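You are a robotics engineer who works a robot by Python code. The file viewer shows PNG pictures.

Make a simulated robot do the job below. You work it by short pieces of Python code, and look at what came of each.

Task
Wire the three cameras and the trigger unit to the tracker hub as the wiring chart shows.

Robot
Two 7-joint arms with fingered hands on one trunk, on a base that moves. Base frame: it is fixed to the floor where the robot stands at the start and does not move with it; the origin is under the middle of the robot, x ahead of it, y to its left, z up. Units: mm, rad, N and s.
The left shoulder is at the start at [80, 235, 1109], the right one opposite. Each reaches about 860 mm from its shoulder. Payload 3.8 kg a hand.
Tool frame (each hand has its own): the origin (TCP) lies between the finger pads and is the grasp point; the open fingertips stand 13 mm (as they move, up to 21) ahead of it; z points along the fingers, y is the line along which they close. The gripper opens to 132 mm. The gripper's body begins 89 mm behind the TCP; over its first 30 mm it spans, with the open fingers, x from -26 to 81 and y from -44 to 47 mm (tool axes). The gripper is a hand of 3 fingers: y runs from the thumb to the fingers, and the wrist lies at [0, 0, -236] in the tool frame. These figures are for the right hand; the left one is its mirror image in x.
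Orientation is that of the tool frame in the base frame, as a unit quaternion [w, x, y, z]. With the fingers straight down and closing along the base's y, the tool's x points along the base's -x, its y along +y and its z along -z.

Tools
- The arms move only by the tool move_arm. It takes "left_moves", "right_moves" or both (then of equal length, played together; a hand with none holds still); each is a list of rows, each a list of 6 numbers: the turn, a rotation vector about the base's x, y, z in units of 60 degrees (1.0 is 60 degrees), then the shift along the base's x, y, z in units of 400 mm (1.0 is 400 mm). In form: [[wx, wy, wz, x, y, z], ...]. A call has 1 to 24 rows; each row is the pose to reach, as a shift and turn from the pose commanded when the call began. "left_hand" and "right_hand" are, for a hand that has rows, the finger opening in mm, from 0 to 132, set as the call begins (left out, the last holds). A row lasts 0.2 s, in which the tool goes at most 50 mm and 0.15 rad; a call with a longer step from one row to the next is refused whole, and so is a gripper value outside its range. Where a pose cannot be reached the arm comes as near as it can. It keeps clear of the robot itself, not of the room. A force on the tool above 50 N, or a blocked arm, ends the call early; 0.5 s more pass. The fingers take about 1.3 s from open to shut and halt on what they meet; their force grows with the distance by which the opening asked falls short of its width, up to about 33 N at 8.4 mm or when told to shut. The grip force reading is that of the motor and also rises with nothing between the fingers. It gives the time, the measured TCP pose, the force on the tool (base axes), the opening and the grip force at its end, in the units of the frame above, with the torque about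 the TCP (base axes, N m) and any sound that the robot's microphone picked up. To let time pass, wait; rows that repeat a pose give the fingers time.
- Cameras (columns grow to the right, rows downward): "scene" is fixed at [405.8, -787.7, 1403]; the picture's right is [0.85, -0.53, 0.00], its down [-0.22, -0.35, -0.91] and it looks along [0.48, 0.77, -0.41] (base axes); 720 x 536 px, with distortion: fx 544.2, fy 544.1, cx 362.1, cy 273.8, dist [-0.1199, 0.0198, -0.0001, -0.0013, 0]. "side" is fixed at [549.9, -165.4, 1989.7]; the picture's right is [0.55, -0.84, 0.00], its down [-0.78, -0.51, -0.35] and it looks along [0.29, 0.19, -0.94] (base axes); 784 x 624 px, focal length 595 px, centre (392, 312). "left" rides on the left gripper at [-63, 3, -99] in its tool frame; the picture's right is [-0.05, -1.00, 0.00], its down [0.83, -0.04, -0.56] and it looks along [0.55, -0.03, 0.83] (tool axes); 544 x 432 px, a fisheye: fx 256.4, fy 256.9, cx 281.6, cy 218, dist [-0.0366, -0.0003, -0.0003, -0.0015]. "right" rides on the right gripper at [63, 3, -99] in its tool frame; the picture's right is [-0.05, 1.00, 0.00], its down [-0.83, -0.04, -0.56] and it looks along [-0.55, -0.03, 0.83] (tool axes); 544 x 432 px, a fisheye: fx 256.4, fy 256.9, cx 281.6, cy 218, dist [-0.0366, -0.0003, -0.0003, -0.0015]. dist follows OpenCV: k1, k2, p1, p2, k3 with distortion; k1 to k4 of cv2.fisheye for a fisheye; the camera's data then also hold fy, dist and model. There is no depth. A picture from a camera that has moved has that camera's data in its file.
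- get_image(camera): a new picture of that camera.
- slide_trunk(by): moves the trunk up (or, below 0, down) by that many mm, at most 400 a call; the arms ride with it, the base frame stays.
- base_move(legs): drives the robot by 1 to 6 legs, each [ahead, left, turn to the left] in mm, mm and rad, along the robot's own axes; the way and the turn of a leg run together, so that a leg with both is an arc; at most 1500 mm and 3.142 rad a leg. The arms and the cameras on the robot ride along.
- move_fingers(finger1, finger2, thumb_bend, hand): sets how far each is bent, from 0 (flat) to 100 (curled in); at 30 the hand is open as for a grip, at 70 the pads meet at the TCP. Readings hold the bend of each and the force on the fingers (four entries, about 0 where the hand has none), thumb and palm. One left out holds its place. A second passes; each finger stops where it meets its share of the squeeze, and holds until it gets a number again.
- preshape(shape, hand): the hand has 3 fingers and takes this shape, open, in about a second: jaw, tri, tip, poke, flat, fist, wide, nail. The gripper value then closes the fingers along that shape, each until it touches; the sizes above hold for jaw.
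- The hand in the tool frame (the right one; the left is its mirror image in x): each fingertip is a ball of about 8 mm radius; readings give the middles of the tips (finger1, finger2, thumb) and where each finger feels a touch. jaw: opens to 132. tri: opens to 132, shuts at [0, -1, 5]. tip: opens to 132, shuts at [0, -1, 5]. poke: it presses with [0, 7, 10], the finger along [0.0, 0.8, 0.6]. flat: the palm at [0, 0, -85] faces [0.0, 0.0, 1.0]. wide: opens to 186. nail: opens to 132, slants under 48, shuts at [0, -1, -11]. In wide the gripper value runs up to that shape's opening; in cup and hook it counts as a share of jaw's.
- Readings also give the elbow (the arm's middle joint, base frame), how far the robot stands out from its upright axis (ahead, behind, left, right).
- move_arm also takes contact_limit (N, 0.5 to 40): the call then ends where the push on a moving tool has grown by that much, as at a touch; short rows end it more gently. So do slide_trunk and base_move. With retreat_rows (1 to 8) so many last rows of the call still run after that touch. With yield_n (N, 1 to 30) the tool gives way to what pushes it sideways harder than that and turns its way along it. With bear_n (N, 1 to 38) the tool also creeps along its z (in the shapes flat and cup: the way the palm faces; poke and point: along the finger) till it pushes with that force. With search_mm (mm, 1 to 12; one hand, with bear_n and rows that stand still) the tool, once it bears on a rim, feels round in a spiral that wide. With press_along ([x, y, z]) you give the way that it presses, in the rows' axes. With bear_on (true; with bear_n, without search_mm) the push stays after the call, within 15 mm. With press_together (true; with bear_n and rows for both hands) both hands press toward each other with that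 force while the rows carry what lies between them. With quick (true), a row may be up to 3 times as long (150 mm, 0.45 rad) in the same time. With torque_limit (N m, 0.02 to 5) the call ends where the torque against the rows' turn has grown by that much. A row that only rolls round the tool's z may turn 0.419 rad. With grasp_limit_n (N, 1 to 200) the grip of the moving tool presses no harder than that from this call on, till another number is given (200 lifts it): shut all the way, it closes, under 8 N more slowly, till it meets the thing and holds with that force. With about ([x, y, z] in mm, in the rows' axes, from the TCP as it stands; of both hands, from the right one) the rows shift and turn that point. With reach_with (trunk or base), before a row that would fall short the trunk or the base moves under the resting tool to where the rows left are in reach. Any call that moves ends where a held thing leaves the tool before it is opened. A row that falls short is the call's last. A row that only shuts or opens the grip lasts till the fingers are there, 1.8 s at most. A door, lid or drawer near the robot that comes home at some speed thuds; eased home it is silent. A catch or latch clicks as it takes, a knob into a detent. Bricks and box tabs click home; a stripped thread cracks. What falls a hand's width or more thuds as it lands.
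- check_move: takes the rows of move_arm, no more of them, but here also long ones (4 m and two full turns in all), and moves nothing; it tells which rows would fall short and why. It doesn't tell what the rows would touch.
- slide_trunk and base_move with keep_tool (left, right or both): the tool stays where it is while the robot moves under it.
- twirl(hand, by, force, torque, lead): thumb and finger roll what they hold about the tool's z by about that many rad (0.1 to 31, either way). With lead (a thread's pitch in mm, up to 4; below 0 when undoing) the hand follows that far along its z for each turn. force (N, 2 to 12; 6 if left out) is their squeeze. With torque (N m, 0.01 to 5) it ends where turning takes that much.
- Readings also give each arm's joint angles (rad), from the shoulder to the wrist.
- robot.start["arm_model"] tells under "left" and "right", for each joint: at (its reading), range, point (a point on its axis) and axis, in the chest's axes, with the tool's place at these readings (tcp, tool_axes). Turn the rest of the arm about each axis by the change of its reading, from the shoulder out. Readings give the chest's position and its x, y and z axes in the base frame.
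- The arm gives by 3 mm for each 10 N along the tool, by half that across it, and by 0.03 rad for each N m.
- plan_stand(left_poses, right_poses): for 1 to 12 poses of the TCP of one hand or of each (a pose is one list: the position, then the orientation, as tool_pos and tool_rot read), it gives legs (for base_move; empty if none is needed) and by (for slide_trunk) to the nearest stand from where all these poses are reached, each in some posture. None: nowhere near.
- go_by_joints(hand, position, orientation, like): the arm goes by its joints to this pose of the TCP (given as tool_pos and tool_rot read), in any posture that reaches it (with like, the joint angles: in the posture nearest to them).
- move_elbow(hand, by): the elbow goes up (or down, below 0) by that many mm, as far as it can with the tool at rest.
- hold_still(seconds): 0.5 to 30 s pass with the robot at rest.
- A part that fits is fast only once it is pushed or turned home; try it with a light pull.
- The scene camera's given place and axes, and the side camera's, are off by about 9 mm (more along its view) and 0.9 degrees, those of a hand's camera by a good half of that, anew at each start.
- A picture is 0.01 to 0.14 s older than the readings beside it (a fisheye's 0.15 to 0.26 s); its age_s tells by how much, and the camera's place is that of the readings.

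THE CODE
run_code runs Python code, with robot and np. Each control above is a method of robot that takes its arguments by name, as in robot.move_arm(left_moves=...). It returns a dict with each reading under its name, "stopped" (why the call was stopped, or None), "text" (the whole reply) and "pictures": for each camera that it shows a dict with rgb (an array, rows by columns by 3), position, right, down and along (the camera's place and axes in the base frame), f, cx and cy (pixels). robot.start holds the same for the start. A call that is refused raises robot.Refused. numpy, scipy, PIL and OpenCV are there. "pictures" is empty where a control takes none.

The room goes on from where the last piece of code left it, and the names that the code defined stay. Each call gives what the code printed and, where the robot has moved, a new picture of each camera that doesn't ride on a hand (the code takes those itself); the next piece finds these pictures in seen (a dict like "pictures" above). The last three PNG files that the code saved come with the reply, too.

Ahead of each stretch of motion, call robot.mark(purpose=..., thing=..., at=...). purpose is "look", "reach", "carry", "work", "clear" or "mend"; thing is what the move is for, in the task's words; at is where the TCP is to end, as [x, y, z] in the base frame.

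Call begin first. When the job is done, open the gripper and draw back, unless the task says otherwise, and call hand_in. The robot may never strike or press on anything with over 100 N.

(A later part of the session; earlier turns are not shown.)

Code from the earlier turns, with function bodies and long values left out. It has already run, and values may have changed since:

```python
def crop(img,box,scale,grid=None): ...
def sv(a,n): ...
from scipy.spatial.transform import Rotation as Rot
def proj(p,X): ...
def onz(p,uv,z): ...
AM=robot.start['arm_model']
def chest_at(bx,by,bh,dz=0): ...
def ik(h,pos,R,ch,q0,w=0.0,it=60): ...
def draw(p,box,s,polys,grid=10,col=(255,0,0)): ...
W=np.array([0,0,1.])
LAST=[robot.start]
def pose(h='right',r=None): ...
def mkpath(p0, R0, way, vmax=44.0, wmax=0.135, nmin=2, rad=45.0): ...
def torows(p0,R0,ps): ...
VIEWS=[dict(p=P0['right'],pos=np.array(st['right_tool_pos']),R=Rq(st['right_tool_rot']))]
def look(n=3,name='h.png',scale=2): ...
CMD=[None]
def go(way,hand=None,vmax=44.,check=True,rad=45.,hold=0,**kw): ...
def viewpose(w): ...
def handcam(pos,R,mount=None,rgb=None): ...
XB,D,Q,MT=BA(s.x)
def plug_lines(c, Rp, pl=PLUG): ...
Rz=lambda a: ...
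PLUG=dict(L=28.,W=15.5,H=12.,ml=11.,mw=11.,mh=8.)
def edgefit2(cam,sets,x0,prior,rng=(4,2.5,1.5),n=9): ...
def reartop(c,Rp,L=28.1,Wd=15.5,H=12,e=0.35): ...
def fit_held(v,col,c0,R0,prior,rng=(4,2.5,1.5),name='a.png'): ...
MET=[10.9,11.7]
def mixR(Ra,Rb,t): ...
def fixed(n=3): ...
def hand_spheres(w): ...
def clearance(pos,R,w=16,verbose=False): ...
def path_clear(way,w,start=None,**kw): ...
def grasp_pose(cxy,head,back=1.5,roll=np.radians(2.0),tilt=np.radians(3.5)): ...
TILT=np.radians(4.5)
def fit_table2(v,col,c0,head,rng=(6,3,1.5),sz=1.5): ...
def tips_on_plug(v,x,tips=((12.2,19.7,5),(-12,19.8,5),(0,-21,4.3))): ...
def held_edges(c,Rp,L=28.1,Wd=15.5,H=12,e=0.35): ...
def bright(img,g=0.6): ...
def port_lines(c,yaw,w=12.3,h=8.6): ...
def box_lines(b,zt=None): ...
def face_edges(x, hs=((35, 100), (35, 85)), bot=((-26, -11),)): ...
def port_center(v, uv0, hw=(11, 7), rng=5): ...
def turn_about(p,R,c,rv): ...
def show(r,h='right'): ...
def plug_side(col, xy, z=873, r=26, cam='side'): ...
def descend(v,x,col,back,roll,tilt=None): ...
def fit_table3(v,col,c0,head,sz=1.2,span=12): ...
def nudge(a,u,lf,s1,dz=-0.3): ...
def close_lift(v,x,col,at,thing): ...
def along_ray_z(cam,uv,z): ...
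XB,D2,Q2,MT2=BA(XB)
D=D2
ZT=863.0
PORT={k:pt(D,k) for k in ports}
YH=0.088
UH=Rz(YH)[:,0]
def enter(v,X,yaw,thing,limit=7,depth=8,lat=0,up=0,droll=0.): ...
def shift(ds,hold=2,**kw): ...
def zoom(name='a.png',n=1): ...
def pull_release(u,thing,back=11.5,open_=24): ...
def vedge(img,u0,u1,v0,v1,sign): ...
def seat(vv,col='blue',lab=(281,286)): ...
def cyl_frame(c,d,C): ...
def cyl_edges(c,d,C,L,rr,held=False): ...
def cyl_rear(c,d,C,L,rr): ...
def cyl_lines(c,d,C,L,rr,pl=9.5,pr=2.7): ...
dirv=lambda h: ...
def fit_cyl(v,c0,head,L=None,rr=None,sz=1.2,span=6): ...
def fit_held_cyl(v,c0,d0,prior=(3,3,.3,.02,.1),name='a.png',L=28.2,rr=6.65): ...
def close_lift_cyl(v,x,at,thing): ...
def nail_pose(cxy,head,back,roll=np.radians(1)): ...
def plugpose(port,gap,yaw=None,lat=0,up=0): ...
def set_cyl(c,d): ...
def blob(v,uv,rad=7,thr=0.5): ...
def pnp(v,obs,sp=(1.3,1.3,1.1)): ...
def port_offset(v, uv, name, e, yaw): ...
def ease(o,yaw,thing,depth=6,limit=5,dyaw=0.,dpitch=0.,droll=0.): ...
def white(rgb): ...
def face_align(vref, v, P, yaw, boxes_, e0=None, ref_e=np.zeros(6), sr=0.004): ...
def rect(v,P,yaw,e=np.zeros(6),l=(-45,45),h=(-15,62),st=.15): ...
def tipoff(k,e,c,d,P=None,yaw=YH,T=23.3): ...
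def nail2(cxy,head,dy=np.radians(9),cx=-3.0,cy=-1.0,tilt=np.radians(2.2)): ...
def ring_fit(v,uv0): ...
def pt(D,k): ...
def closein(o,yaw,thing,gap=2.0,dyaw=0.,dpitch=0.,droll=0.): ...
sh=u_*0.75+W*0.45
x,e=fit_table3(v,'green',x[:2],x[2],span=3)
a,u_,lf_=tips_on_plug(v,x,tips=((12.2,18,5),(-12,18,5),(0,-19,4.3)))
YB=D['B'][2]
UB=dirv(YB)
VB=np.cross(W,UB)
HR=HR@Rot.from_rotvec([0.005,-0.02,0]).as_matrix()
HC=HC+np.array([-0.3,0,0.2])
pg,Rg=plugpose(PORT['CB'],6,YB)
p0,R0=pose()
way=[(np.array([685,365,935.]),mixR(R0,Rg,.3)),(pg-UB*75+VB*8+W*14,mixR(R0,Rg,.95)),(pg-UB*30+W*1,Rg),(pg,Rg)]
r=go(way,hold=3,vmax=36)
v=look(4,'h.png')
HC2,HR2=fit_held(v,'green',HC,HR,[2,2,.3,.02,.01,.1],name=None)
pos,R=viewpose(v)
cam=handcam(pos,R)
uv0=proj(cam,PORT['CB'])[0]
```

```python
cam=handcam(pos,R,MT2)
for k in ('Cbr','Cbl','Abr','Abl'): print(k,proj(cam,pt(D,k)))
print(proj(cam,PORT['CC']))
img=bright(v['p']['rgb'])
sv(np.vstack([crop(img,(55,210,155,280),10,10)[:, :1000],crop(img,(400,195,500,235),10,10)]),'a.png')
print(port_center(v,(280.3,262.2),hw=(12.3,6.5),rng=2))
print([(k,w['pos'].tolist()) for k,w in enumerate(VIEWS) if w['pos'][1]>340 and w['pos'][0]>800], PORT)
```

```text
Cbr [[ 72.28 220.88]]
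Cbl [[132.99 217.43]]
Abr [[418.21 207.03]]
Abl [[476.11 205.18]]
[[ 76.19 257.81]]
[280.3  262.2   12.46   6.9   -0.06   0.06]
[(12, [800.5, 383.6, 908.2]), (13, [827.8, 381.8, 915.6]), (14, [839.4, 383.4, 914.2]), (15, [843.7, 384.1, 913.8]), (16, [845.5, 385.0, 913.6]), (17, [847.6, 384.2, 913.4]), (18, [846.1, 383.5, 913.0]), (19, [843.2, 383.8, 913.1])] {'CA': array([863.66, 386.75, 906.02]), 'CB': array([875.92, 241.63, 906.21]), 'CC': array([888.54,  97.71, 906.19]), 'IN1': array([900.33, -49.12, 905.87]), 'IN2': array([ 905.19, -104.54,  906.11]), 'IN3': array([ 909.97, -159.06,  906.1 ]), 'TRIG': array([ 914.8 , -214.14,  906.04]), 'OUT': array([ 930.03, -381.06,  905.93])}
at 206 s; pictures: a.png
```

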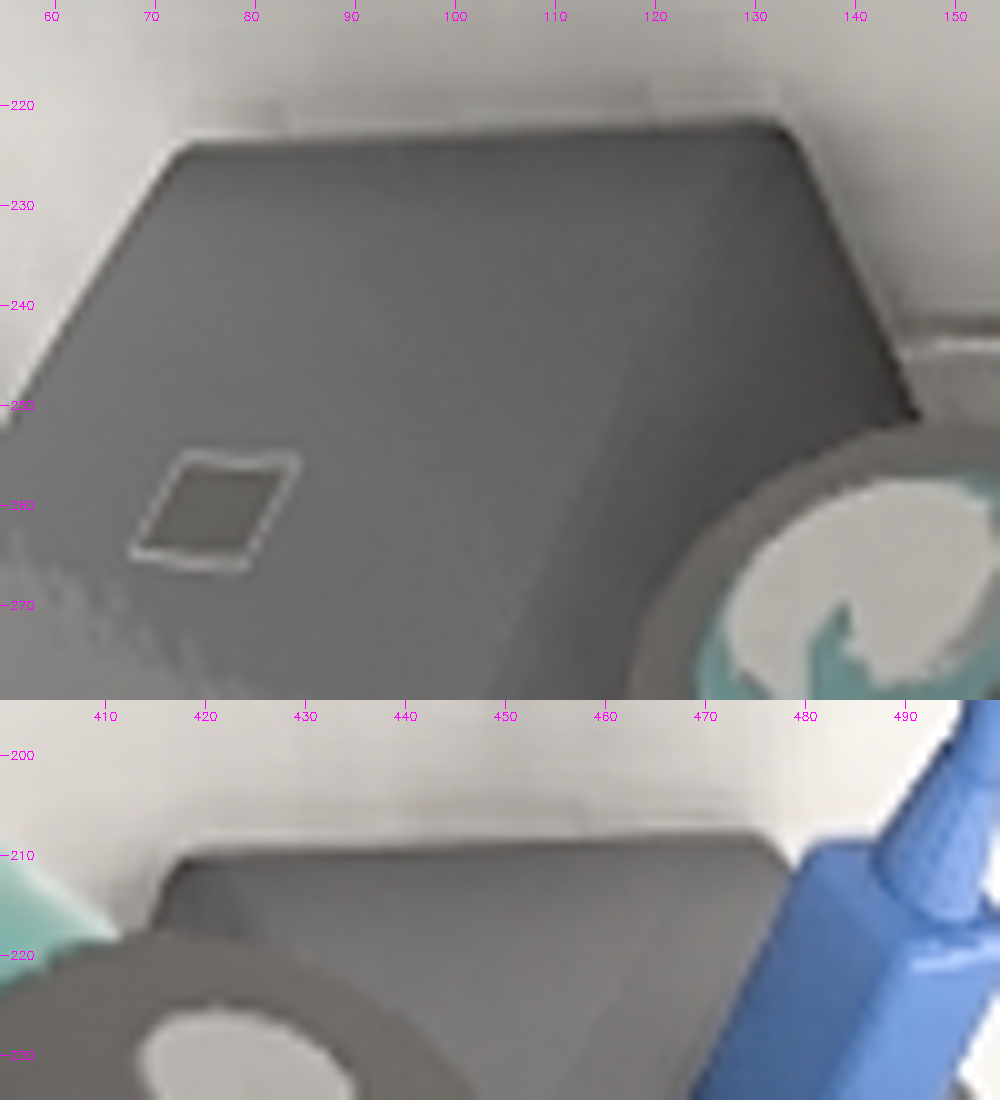

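```python
e=pnp(v,{'CB':(280.3,262.2,.5),'CC':(76.1,260.6,.7),'Cbr':(72.6,224,1),'Cbl':(133.5,221.2,1),'Abr':(417.3,210,1),'Abl':(476,207.6,1)},sp=(2.5,2.5,2.5))
HC1,HR1=HC,HR
o=port_offset(v,(280.3,262.2),'CB',e,YB)
HC,HR=HC2,HR2; o2=port_offset(v,(280.3,262.2),'CB',e,YB)
YA=D['A'][2]
sv(np.concatenate([rect(VIEWS[13],PORT['CA'],YA,l=(-40,40),h=(-15,100),st=.2),rect(VIEWS[17],PORT['CA'],YA,l=(-40,40),h=(-15,100),st=.2),rect(v,PORT['CB'],YB,e=e,l=(-40,40),h=(-15,100),st=.2)],1),'b.png')
cam=dict(MT); cam['rgb']=bright(v['p']['rgb'])
sv(np.hstack([draw(cam,(245,175,315,285),8,plug_lines(c,R_,dict(PLUG,ml=MET[0],mw=MET[1])),10) for c,R_ in((HC1,HR1),(HC2,HR2))]),'a.png')
```

```text
pose fix [-1.72 -0.28 -1.05] [0.9 0.6 0.1] res [[-0.2, 0.3], [0.6, 0.1], [-0.1, -0.7], [-0.2, -1.0], [0.9, -0.4], [-0.0, -0.3]]
port from tip (ahead,left,up) [ 7.12 -0.99  0.9 ] plug yaw,pitch,roll [0.3 0.  0.2]
port from tip (ahead,left,up) [ 7.34 -0.9   0.07] plug yaw,pitch,roll [ 0.3 -1.6  0.3]
at 206 s; pictures: b.png, a.png
```

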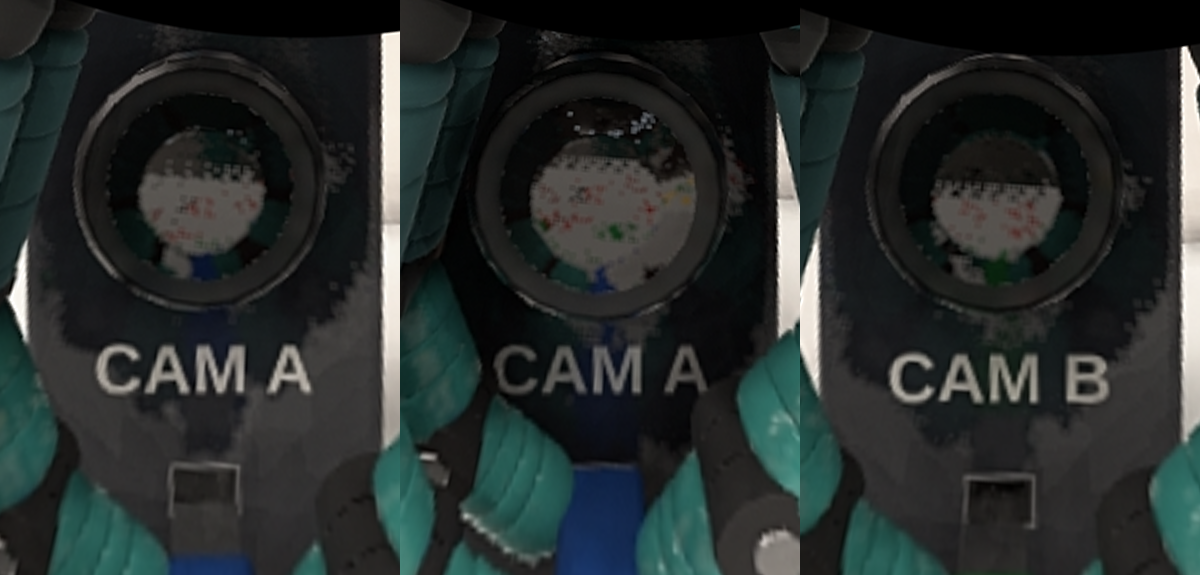

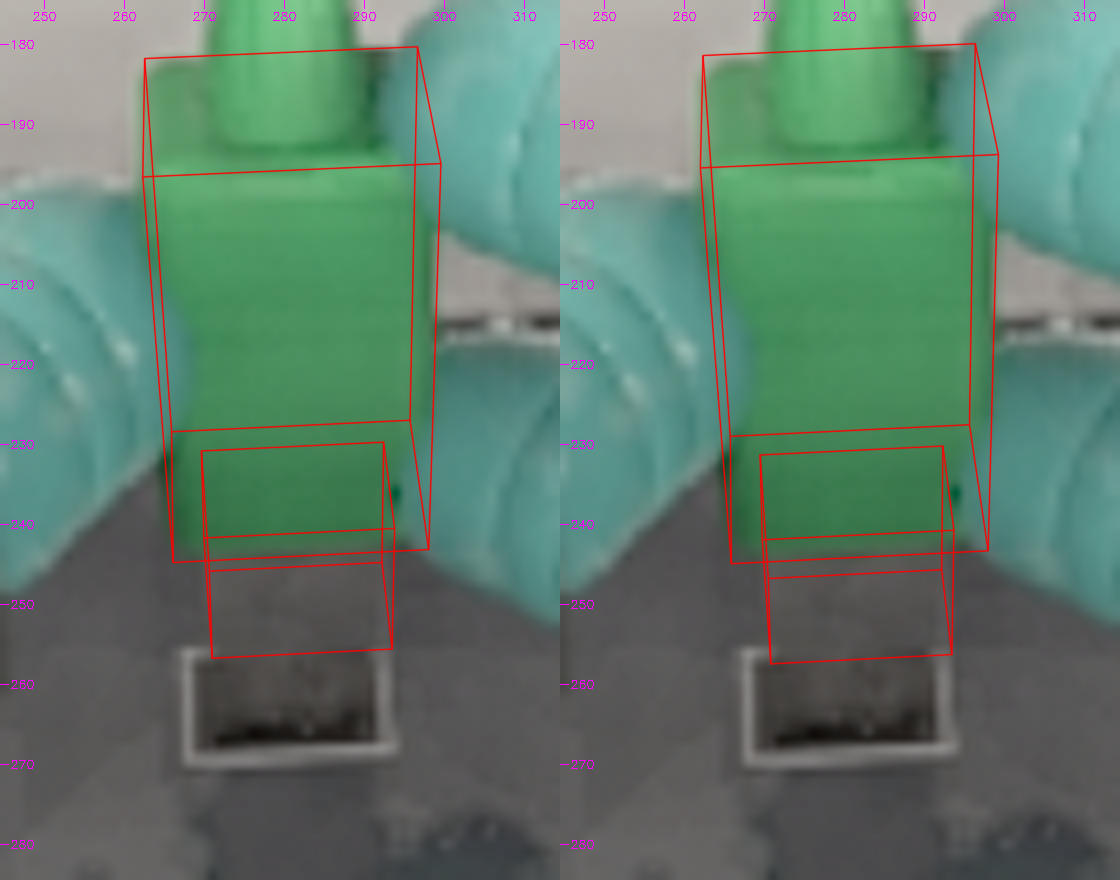

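```python
HC,HR=(HC1+HC2)/2,mixR(HR1,HR2,.4)
kref=len(VIEWS)-1; eref=e
w=closein(np.array([7.2,-0.6,0.4]),YB,'green lead plug into CAM B'); k=len(VIEWS)-1
BX=[(-24,24,18,33)]
e2,rms=face_align(VIEWS[kref],w,PORT['CB'],YB,BX,ref_e=eref,sr=.001); print(e2.round(3),rms)
print('tipoff',tipoff(k,e2,HC,HR[:,0],P=PORT['CB'],yaw=YB,T=26),'ref',tipoff(kref,eref,HC,HR[:,0],P=PORT['CB'],yaw=YB,T=26))
cam=dict(MT); cam['rgb']=bright(w['p']['rgb'])
sv(np.hstack([crop(cam['rgb'],(245,175,315,285),8,10),draw(cam,(245,175,315,285),8,plug_lines(HC,HR,dict(PLUG,ml=MET[0],mw=MET[1])),10)]),'a.png')
```

```text
t 207.9 stopped None
   tool_pos [846.1, 236.8, 912.8] | tool_rot [0.043, -0.064, 0.997, 0.031] | ft_force [-1.0, 0.1, -0.7] | moment [0.03, 0.0, 0.04] | grip_width 11.1 | finger_force 33.2 | finger forces [15.4, 16.8, 0.0, 0.0, 32.1, 0.0] | fingertips [[11.8, 14.2, 4.8], [-11.8, 13.2, 5.3], [0.2, -13.2, 3.3]] | touch [[12.0, 8.6, 4.8], [-11.5, 7.7, 5.1], [0.5, -6.3, 3.4]]
view 86 [846.1 236.8 912.8] last readings
[-2.18  0.92 -1.02  0.    0.   -0.  ] 0.15996760912426142
tipoff [ 3.02 -0.44 -0.07] ref [ 7.3  -1.14  0.64]
at 208 s; pictures: scene, side, a.png
```

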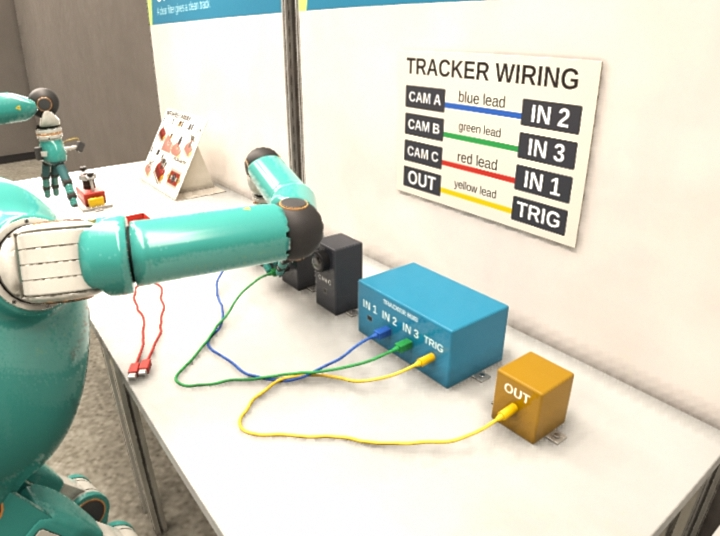

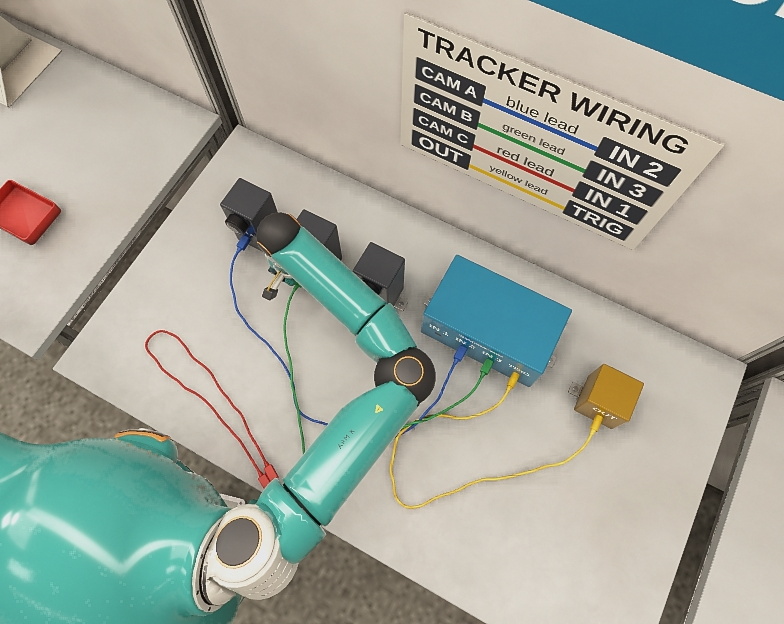

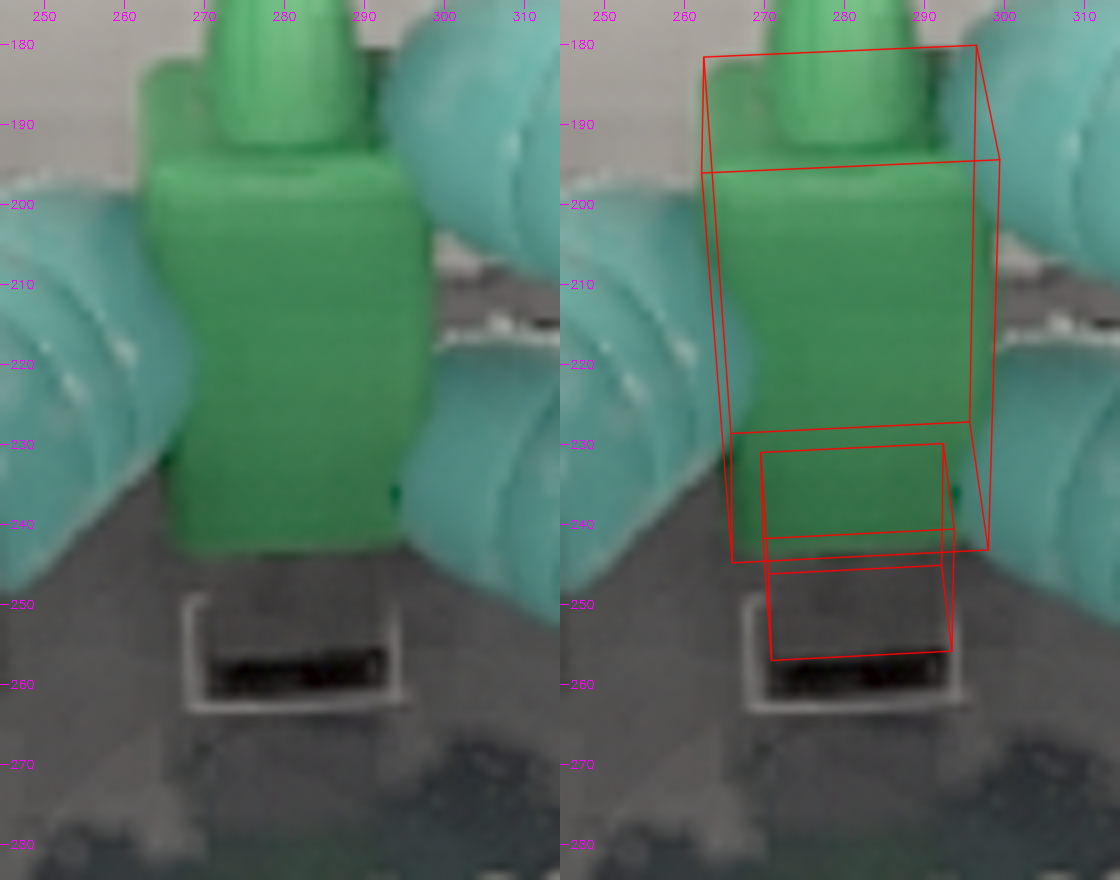

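```python
r,w=ease(np.array([3.0,-0.2,0.0]),YB,'green lead plug into CAM B',depth=10,limit=9)
w=look(3,'h.png'); k=len(VIEWS)-1
e2,rms=face_align(VIEWS[kref],w,PORT['CB'],YB,BX,ref_e=eref,sr=.002); print(e2.round(3),rms)
print('tipoff',tipoff(k,e2,HC,HR[:,0],P=PORT['CB'],yaw=YB,T=26))
sv(crop(bright(w['p']['rgb']),(245,175,315,285),8,10),'a.png')
```

```text
t 210.1 stopped None
   tool_pos [856.0, 238.5, 912.8] | tool_rot [0.042, -0.065, 0.997, 0.03] | ft_force [-7.0, -1.1, 0.2] | moment [-0.01, 0.02, -0.02] | grip_width 11.1 | finger_force 32.8 | finger forces [15.5, 17.2, 0.1, 0.0, 32.6, 0.0] | fingertips [[11.8, 14.2, 4.8], [-11.8, 13.2, 5.3], [0.2, -13.2, 3.3]] | touch [[12.0, 9.0, 4.4], [-10.7, 8.3, 5.1], [0.0, -6.8, 3.8]]
view 87 [856.  238.5 912.8] last readings
advanced (readings) [10.   0.7  0. ]
view 88 [856.  238.5 912.8] last readings
[-2.28  0.43 -0.93  0.    0.   -0.  ] 0.4046150097119308
tipoff [-6.49 -0.25 -0.36]
at 210 s; pictures: scene, side, h.png, a.png
```

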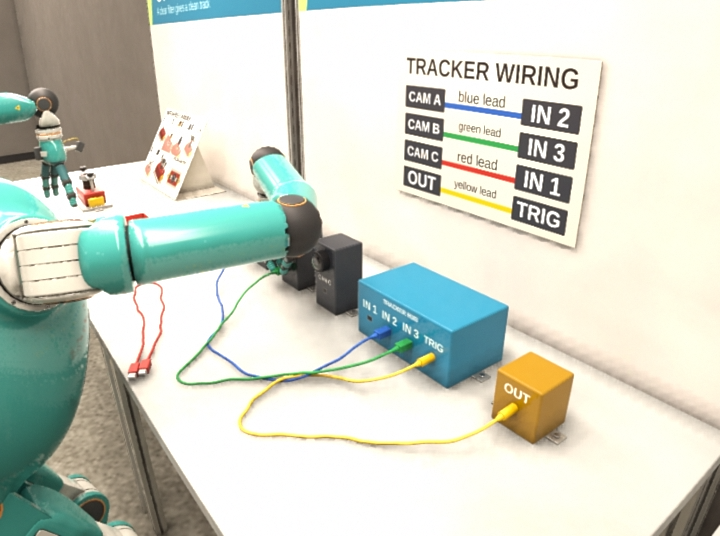

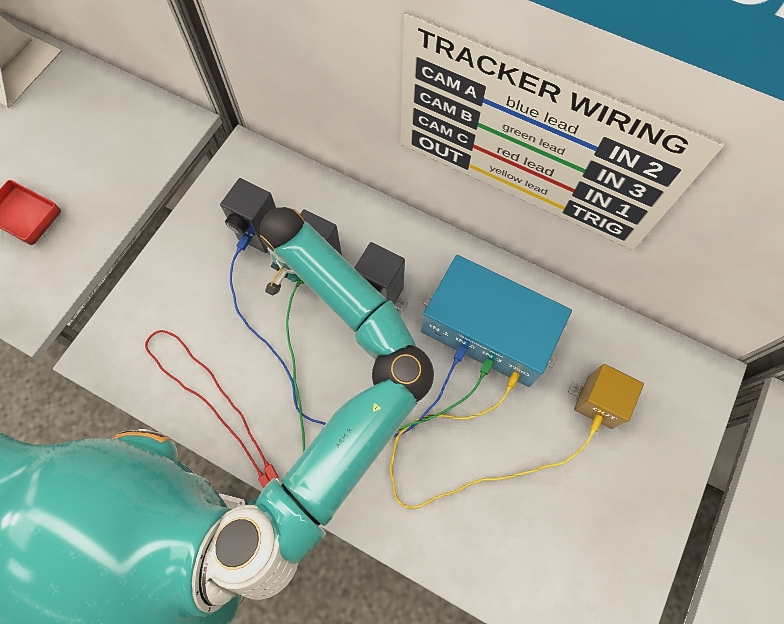

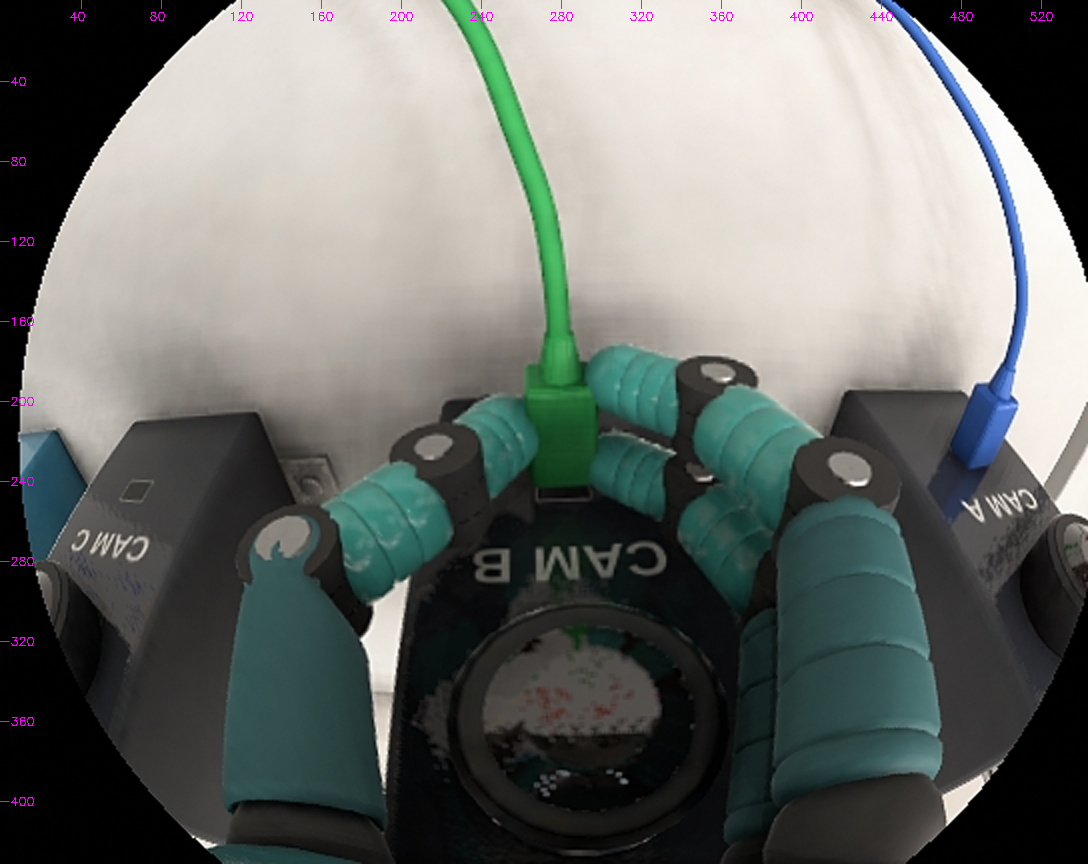

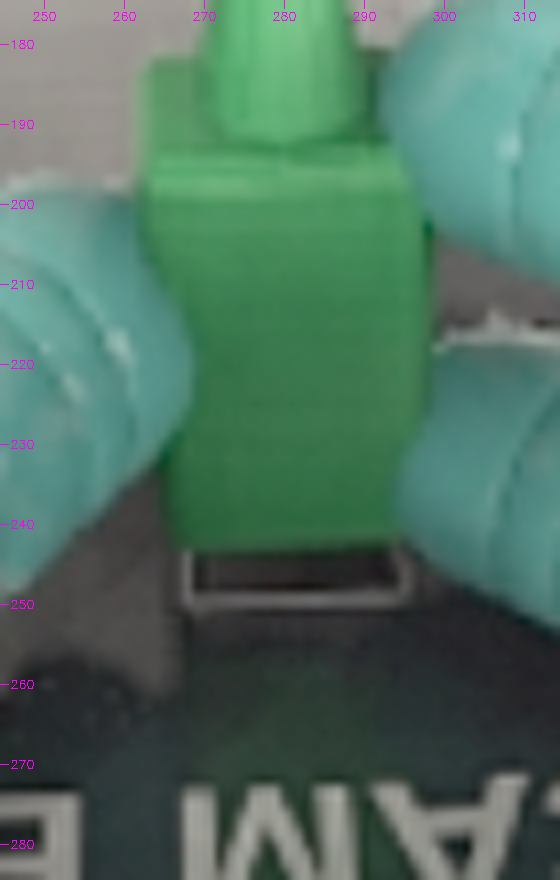

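```python
ks=[k for k,w in enumerate(VIEWS) if abs(w['pos'][1]+105)<12 and w['pos'][0]>875]; print(ks,[VIEWS[k]['pos'].tolist() for k in ks])
sv(np.hstack([crop(bright(VIEWS[k]['p']['rgb']),(255,175,315,285),5,10) for k in (15,17,ks[-1],88)]),'a.png')
```

```text
[30, 31, 32, 33, 34, 35, 36, 37, 38] [[887.0, -105.1, 911.3], [884.8, -104.4, 912.0], [884.7, -104.2, 911.7], [885.0, -104.4, 910.5], [884.5, -104.0, 910.5], [886.4, -104.1, 911.0], [887.1, -104.0, 910.6], [885.9, -104.7, 910.9], [886.3, -104.9, 911.0]]
at 210 s; pictures: a.png
```

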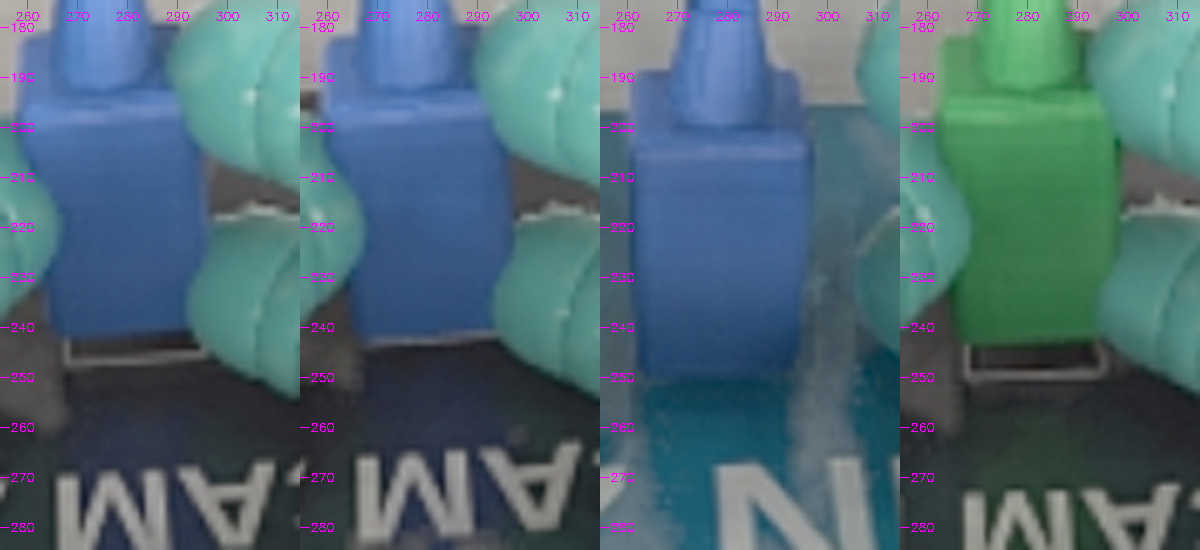

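```python
r=shift([UB*d for d in np.arange(1.5,13.6,1.5)],hold=2,contact_limit=16)
w=look(3,'h.png'); k=len(VIEWS)-1
e2,rms=face_align(VIEWS[kref],w,PORT['CB'],YB,[(-20,20,18,33)],ref_e=eref,sr=.002); print(e2.round(3),rms)
print('tipoff',tipoff(k,e2,HC,HR[:,0],P=PORT['CB'],yaw=YB,T=26))
sv(crop(bright(w['p']['rgb']),(245,175,315,285),8,10),'a.png')
```

```text
t 212.6 stopped stopped in row 10 (right hand): the force on the tool changed by as much as was asked; the commanded pose now lies on the row's line, as far along as the tool got
   tool_pos [860.4, 239.8, 911.8] | tool_rot [0.035, -0.072, 0.996, 0.028] | ft_force [-6.6, -3.3, 1.0] | moment [0.05, 0.0, 0.09] | grip_width 11.0 | finger_force 32.3 | finger forces [15.3, 22.5, 0.0, 0.0, 33.9, 0.1] | fingertips [[11.8, 14.2, 4.8], [-11.8, 13.2, 5.3], [0.2, -13.2, 3.3]] | touch [[11.3, 8.6, 5.0], [-13.4, 9.8, 5.1], [-0.7, -7.0, 3.9]]
   heard: snap | stopped in row 10 (right hand): the force on the tool changed by as much as was asked; the commanded pose now lies on the row's line, as far along as the tool got
view 89 [860.4 239.8 911.8] last readings
[-1.42  0.03 -0.03  0.    0.   -0.  ] 0.4694404546012204
tipoff [-11.9   -0.7    0.22]
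at 213 s; pictures: scene, side, h.png, a.png
```

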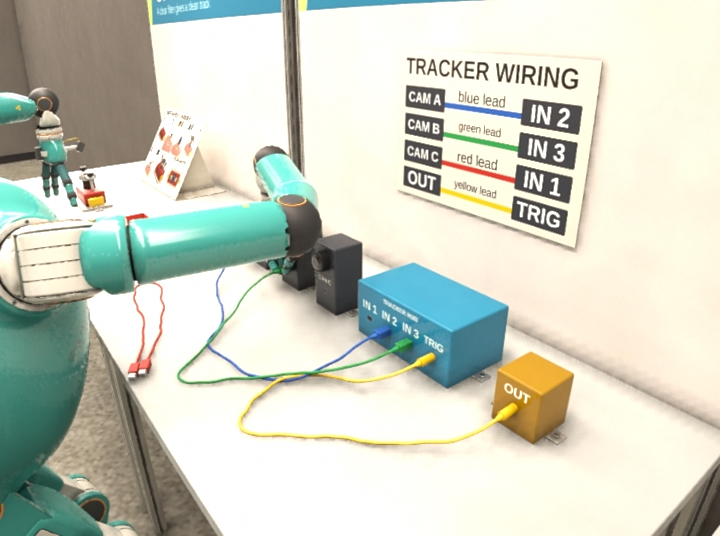

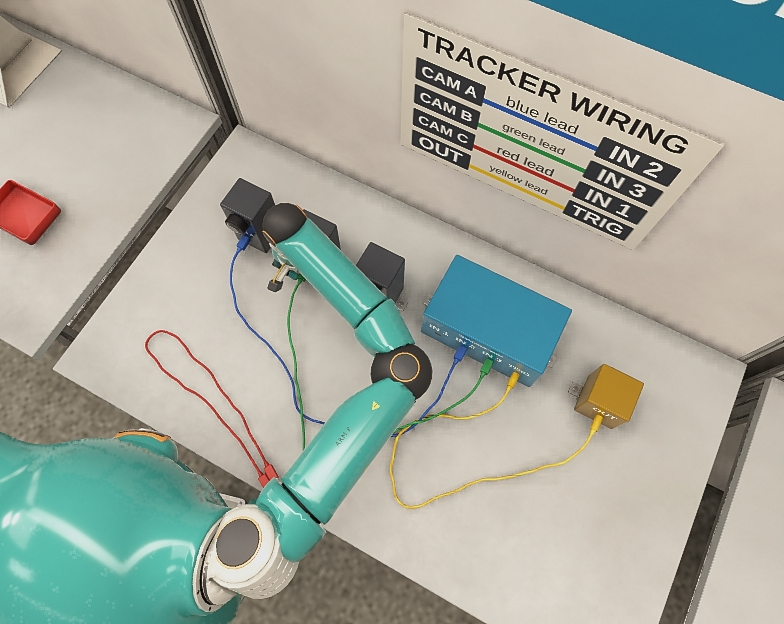

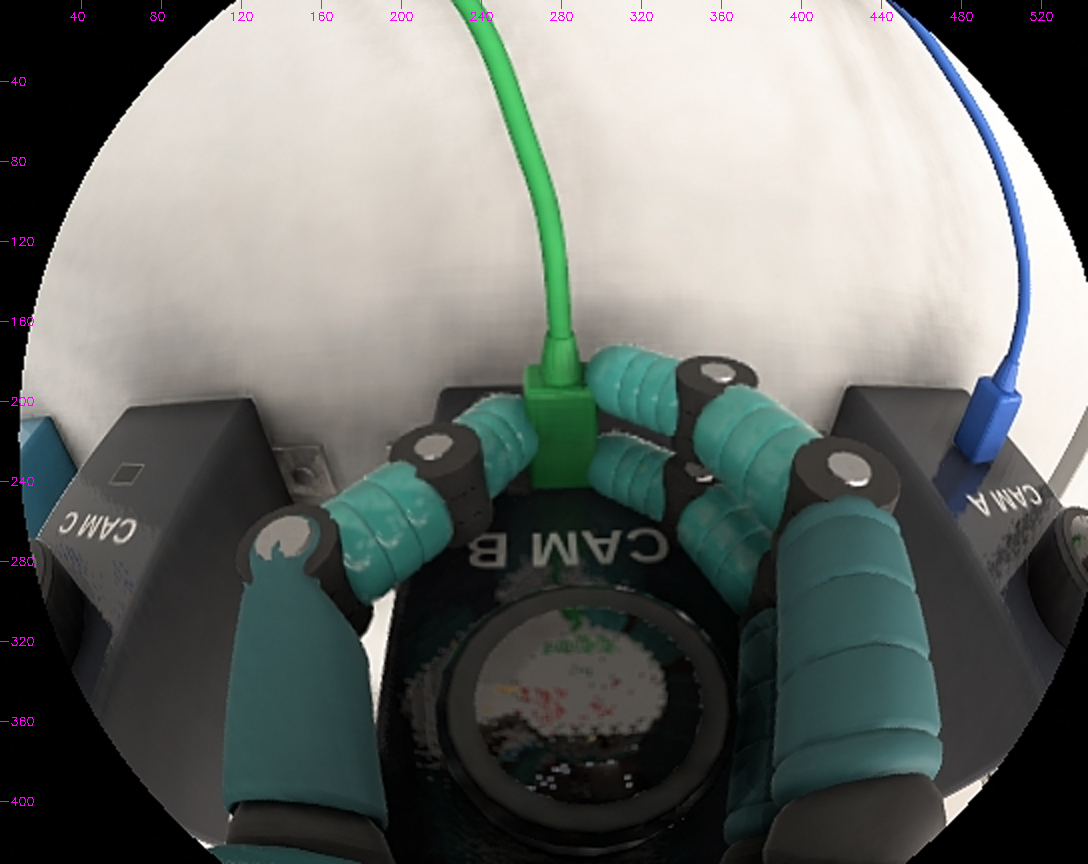

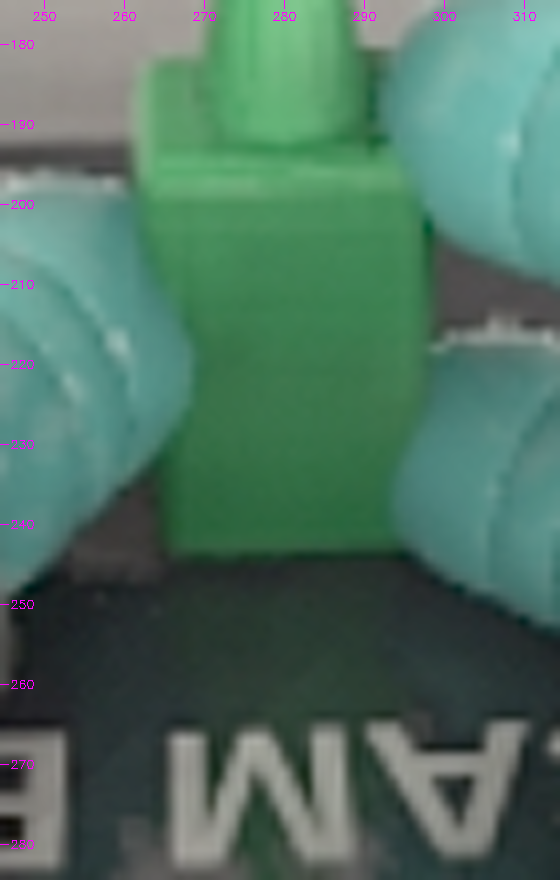

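```python
def P7(p,R):
    q=Rot.from_matrix(R).as_quat(); return [float(a) for a in np.r_[p,q[3],q[:3]]]
YC=D['C'][2]; UC=dirv(YC); VC=np.cross(W,UC)
r2=np.array([515.2,67.3]); h2=-1.99; r1=np.array([495.7,65.8]); h1=-1.89
RP=[grasp_pose(r2,h2,45,tilt=TILT),grasp_pose(r1-[10,0],h1,2,tilt=TILT),grasp_pose(np.array([590,75.]),-1.7,2,tilt=TILT),plugpose(PORT['CC'],-25,YC),plugpose(PORT['IN1'],-25,YH)]
RP.append((RP[1][0]+W*40,RP[1][1]))
print(robot.plan_stand(right_poses=[P7(*a) for a in RP])['text'])
q0=np.array(LAST[0]['right_joint angles'])
print(robot.start['arm_model']['right'])
for px in [(180,383),(208,346),(240,380)]: print(onz(Q['scene'],px,ZT+2))
```

```text
legs: []
by: -300.0
{'at': [2.10068, 1.17304, -0.87528, 1.8867, 2.0539, -2.0101, -0.21084], 'range': [[-1.15192, 2.96706], [-0.40143, 2.56563], [-2.56563, 2.56563], [0.03491, 2.51327], [-2.86234, 2.86234], [-2.00713, 2.00713], [-3.00197, 3.00197]], 'point': [[20.0, -173.9, 0.0], [37.6, -233.8, 29.3], [91.2, -295.4, 81.2], [221.8, -417.6, 222.1], [239.3, -344.6, 287.7], [239.8, -165.6, 382.2], [262.0, -165.6, 331.9]], 'axis': [[0.0, -0.9553, 0.2955], [0.5054, -0.255, -0.8243], [0.5544, -0.6361, 0.5367], [-0.8117, -0.2709, 0.5174], [0.0025, 0.8843, 0.4669], [0.8943, -0.2109, 0.3947], [0.404, 0.0009, -0.9148]], 'slides': [False, False, False, False, False, False, False], 'tcp': [335.3, -165.4, 166.0], 'tool_axes': [[-0.9148, 0.0016, -0.404], [0.0011, 1.0, 0.0015], [0.404, 0.0009, -0.9148]]}
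[554.6   -8.72 865.  ]
[632.03  79.9  865.  ]
[643.01 -52.15 865.  ]
at 213 s; pictures: scene, side
```

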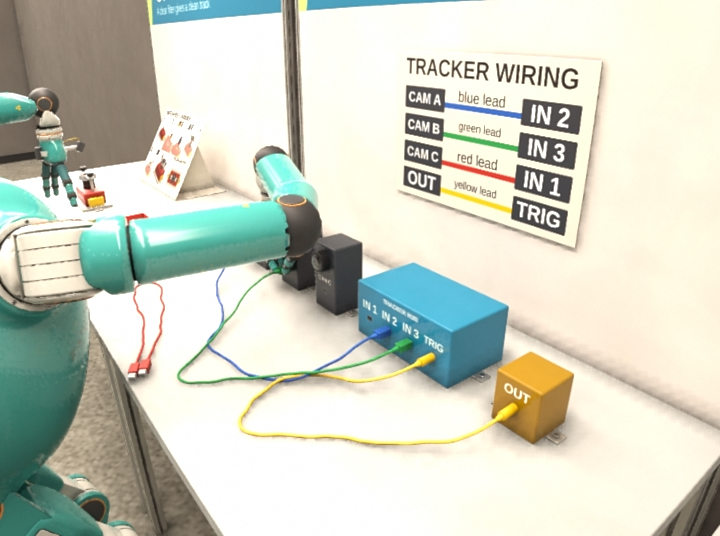

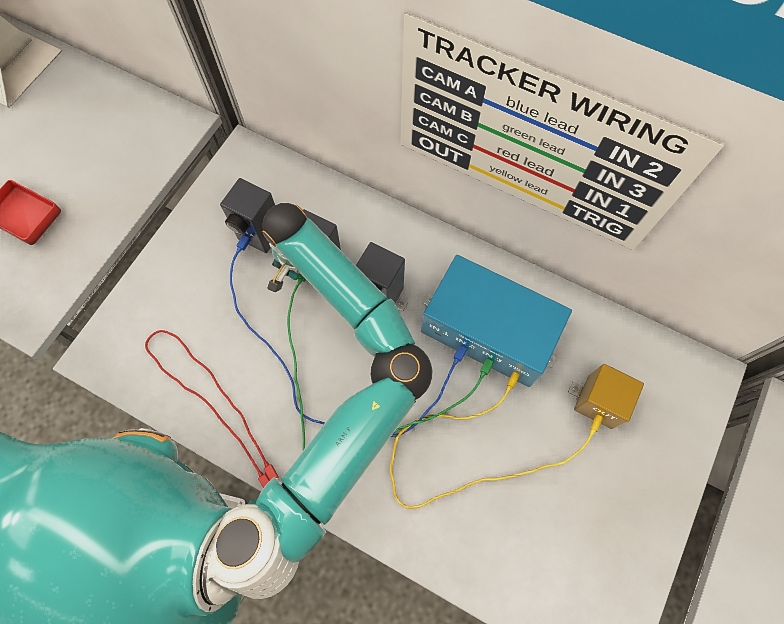

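```python
rg=np.array(AM['right']['range'])
def evalbase(b,verbose=False):
    ch=chest_at(*b); out=[]
    for (p_,R_) in RP[:5]:
        q=q0.copy()
        # walk the yaw from the present pose
        Rs=pose()[1]
        for t in (.33,.66,1): q,e_,el=ik('right',p_,mixR(Rs,R_,t),ch,q)
        m=np.minimum(q-rg[:,0],rg[:,1]-q); out.append((round(e_,3),round(q[3],2),round(q[5],2),round(m.min(),2),int(m.argmin())))
        if verbose: print(q.round(2),el.round())
    return out
for b in [(290.6,179.9,.278),(166,144,.278),(137,136,.278),(270,40,.085),(230,60,.085),(230,100,.085),(200,100,.085),(220,60,.278),(250,20,.278),(200,80,.278),(240,120,0),(220,150,-.1)]:
    print(b,[tuple(float(x_) for x_ in o_) for o_ in evalbase(b)])
```

```text
(290.6, 179.9, 0.278) [(0.231, 2.48, -1.98, 0.03, 3.0), (0.432, 2.48, -1.98, 0.03, 3.0), (0.189, 2.48, -1.98, 0.03, 3.0), (0.0, 1.71, -1.59, 0.42, 5.0), (0.0, 1.7, -1.49, 0.52, 5.0)]
(166, 144, 0.278) [(0.001, 2.34, -1.73, 0.17, 3.0), (0.071, 2.48, -1.98, 0.03, 3.0), (0.0, 2.25, -1.7, 0.26, 3.0), (0.0, 0.93, -1.59, 0.41, 5.0), (0.0, 0.98, -1.59, 0.42, 5.0)]
(137, 136, 0.278) [(0.001, 2.24, -1.74, 0.27, 5.0), (0.0, 2.46, -1.97, 0.03, 5.0), (0.0, 2.14, -1.71, 0.3, 5.0), (0.0, 0.59, -1.58, 0.43, 5.0), (0.0, 0.68, -1.59, 0.42, 5.0)]
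(270, 40, 0.085) [(0.001, 2.12, -1.82, 0.18, 5.0), (0.0, 2.34, -1.8, 0.18, 3.0), (0.0, 2.12, -1.81, 0.19, 5.0), (0.0, 1.03, -1.6, 0.4, 5.0), (0.0, 1.31, -1.61, 0.4, 5.0)]
(230, 60, 0.085) [(0.001, 2.1, -1.82, 0.19, 5.0), (0.0, 2.33, -1.8, 0.18, 3.0), (0.0, 2.07, -1.8, 0.2, 5.0), (0.0, 0.79, -1.59, 0.42, 5.0), (0.0, 1.08, -1.6, 0.41, 5.0)]
(230, 100, 0.085) [(0.001, 2.22, -1.8, 0.2, 5.0), (0.0, 2.45, -1.97, 0.03, 5.0), (0.0, 2.18, -1.79, 0.22, 5.0), (0.0, 0.94, -1.6, 0.41, 5.0), (0.0, 1.12, -1.6, 0.41, 5.0)]
(200, 100, 0.085) [(0.001, 2.15, -1.81, 0.2, 5.0), (0.0, 2.39, -1.8, 0.13, 3.0), (0.0, 2.09, -1.78, 0.22, 5.0), (0.0, 0.64, -1.58, 0.43, 5.0), (0.0, 0.88, -1.59, 0.41, 5.0)]
(220, 60, 0.278) [(0.001, 2.24, -1.79, 0.22, 5.0), (0.0, 2.46, -1.97, 0.04, 5.0), (0.0, 2.22, -1.77, 0.23, 5.0), (0.0, 1.12, -1.61, 0.4, 5.0), (0.0, 1.31, -1.59, 0.42, 5.0)]
(250, 20, 0.278) [(0.001, 2.16, -1.81, 0.2, 5.0), (0.0, 2.37, -1.79, 0.14, 3.0), (0.0, 2.17, -1.8, 0.21, 5.0), (0.0, 1.18, -1.61, 0.39, 5.0), (0.0, 1.44, -1.6, 0.41, 5.0)]
(200, 80, 0.278) [(0.001, 2.26, -1.78, 0.23, 5.0), (0.0, 2.48, -1.97, 0.03, 3.0), (0.0, 2.22, -1.76, 0.25, 5.0), (0.0, 1.04, -1.6, 0.41, 5.0), (0.0, 1.2, -1.59, 0.42, 5.0)]
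(240, 120, 0) [(0.001, 2.24, -1.81, 0.2, 5.0), (0.0, 2.46, -1.97, 0.03, 5.0), (0.0, 2.18, -1.79, 0.22, 5.0), (0.0, 0.9, -1.59, 0.41, 5.0), (0.0, 1.06, -1.6, 0.41, 5.0)]
(220, 150, -0.1) [(0.001, 2.18, -1.81, 0.2, 5.0), (0.0, 2.41, -1.98, 0.03, 5.0), (0.0, 2.09, -1.79, 0.22, 5.0), (0.001, 0.43, -1.56, 0.4, 3.0), (0.0, 0.65, -1.59, 0.42, 5.0)]
at 213 s; pictures: none, as the robot has not moved
```

```python
p0,R0=pose()
Rb_=Rz(-0.25)@R0
way=[(p0-UB*24+W*12,R0),(p0-UB*85+W*40-VB*5,Rb_)]
print(path_clear(way,24,start=(p0-UB*6,R0)))
robot.mark(purpose='clear',thing='green lead plug in CAM B',at=way[-1][0].round(1).tolist())
r=shift([-UB*1.5-VB*.6],hold=0)
r=robot.move_arm(right_moves=[[0]*6]*2,right_hand=24); show(r); CMD[0]=None
w=look(2,None); sv(np.hstack([crop(bright(VIEWS[k]['p']['rgb']),(255,175,315,285),7,10) for k in (19,len(VIEWS)-1)]),'b.png')
seat(VIEWS[19]); seat(w,'green',lab=(266,268))
```

```text
(('Blens', (np.float64(1.2), [-12.0, 34.0, -75.0])), [849.0, 239.0, 915.0])
t 213.0 stopped None
   tool_pos [860.2, 239.8, 911.8] | tool_rot [0.036, -0.072, 0.996, 0.03] | ft_force [-4.3, -1.9, 1.2] | moment [0.0, -0.02, 0.04] | grip_width 11.0 | finger_force 32.9 | finger forces [15.4, 21.9, 0.0, 0.1, 33.5, 0.0] | fingertips [[11.8, 14.2, 4.8], [-11.8, 13.2, 5.3], [0.2, -13.2, 3.3]] | touch [[11.1, 9.4, 5.0], [-11.9, 9.1, 4.9], [-0.3, -6.3, 3.9]]
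t 214.8 stopped None
   tool_pos [859.9, 239.5, 911.8] | tool_rot [0.036, -0.071, 0.996, 0.03] | ft_force [-1.2, -0.7, 0.1] | moment [0.01, -0.02, -0.01] | grip_width 24.9 | finger_force 0.1 | finger forces [0.0, 1.6, 0.1, 0.1, 0.0, 0.0] | fingertips [[11.8, 20.6, 5.2], [-11.8, 21.3, 5.5], [0.4, -21.6, 3.8]] | touch [None, [-17.7, 20.9, 4.5], None]
view 90 [859.9 239.5 911.8] last readings
front [251.06, 252.3, 251.44] label 271.46 diff 19.9
front [245.38, 245.54, 244.76] label 267.06 diff 21.8
at 215 s; pictures: scene, side, b.png
```

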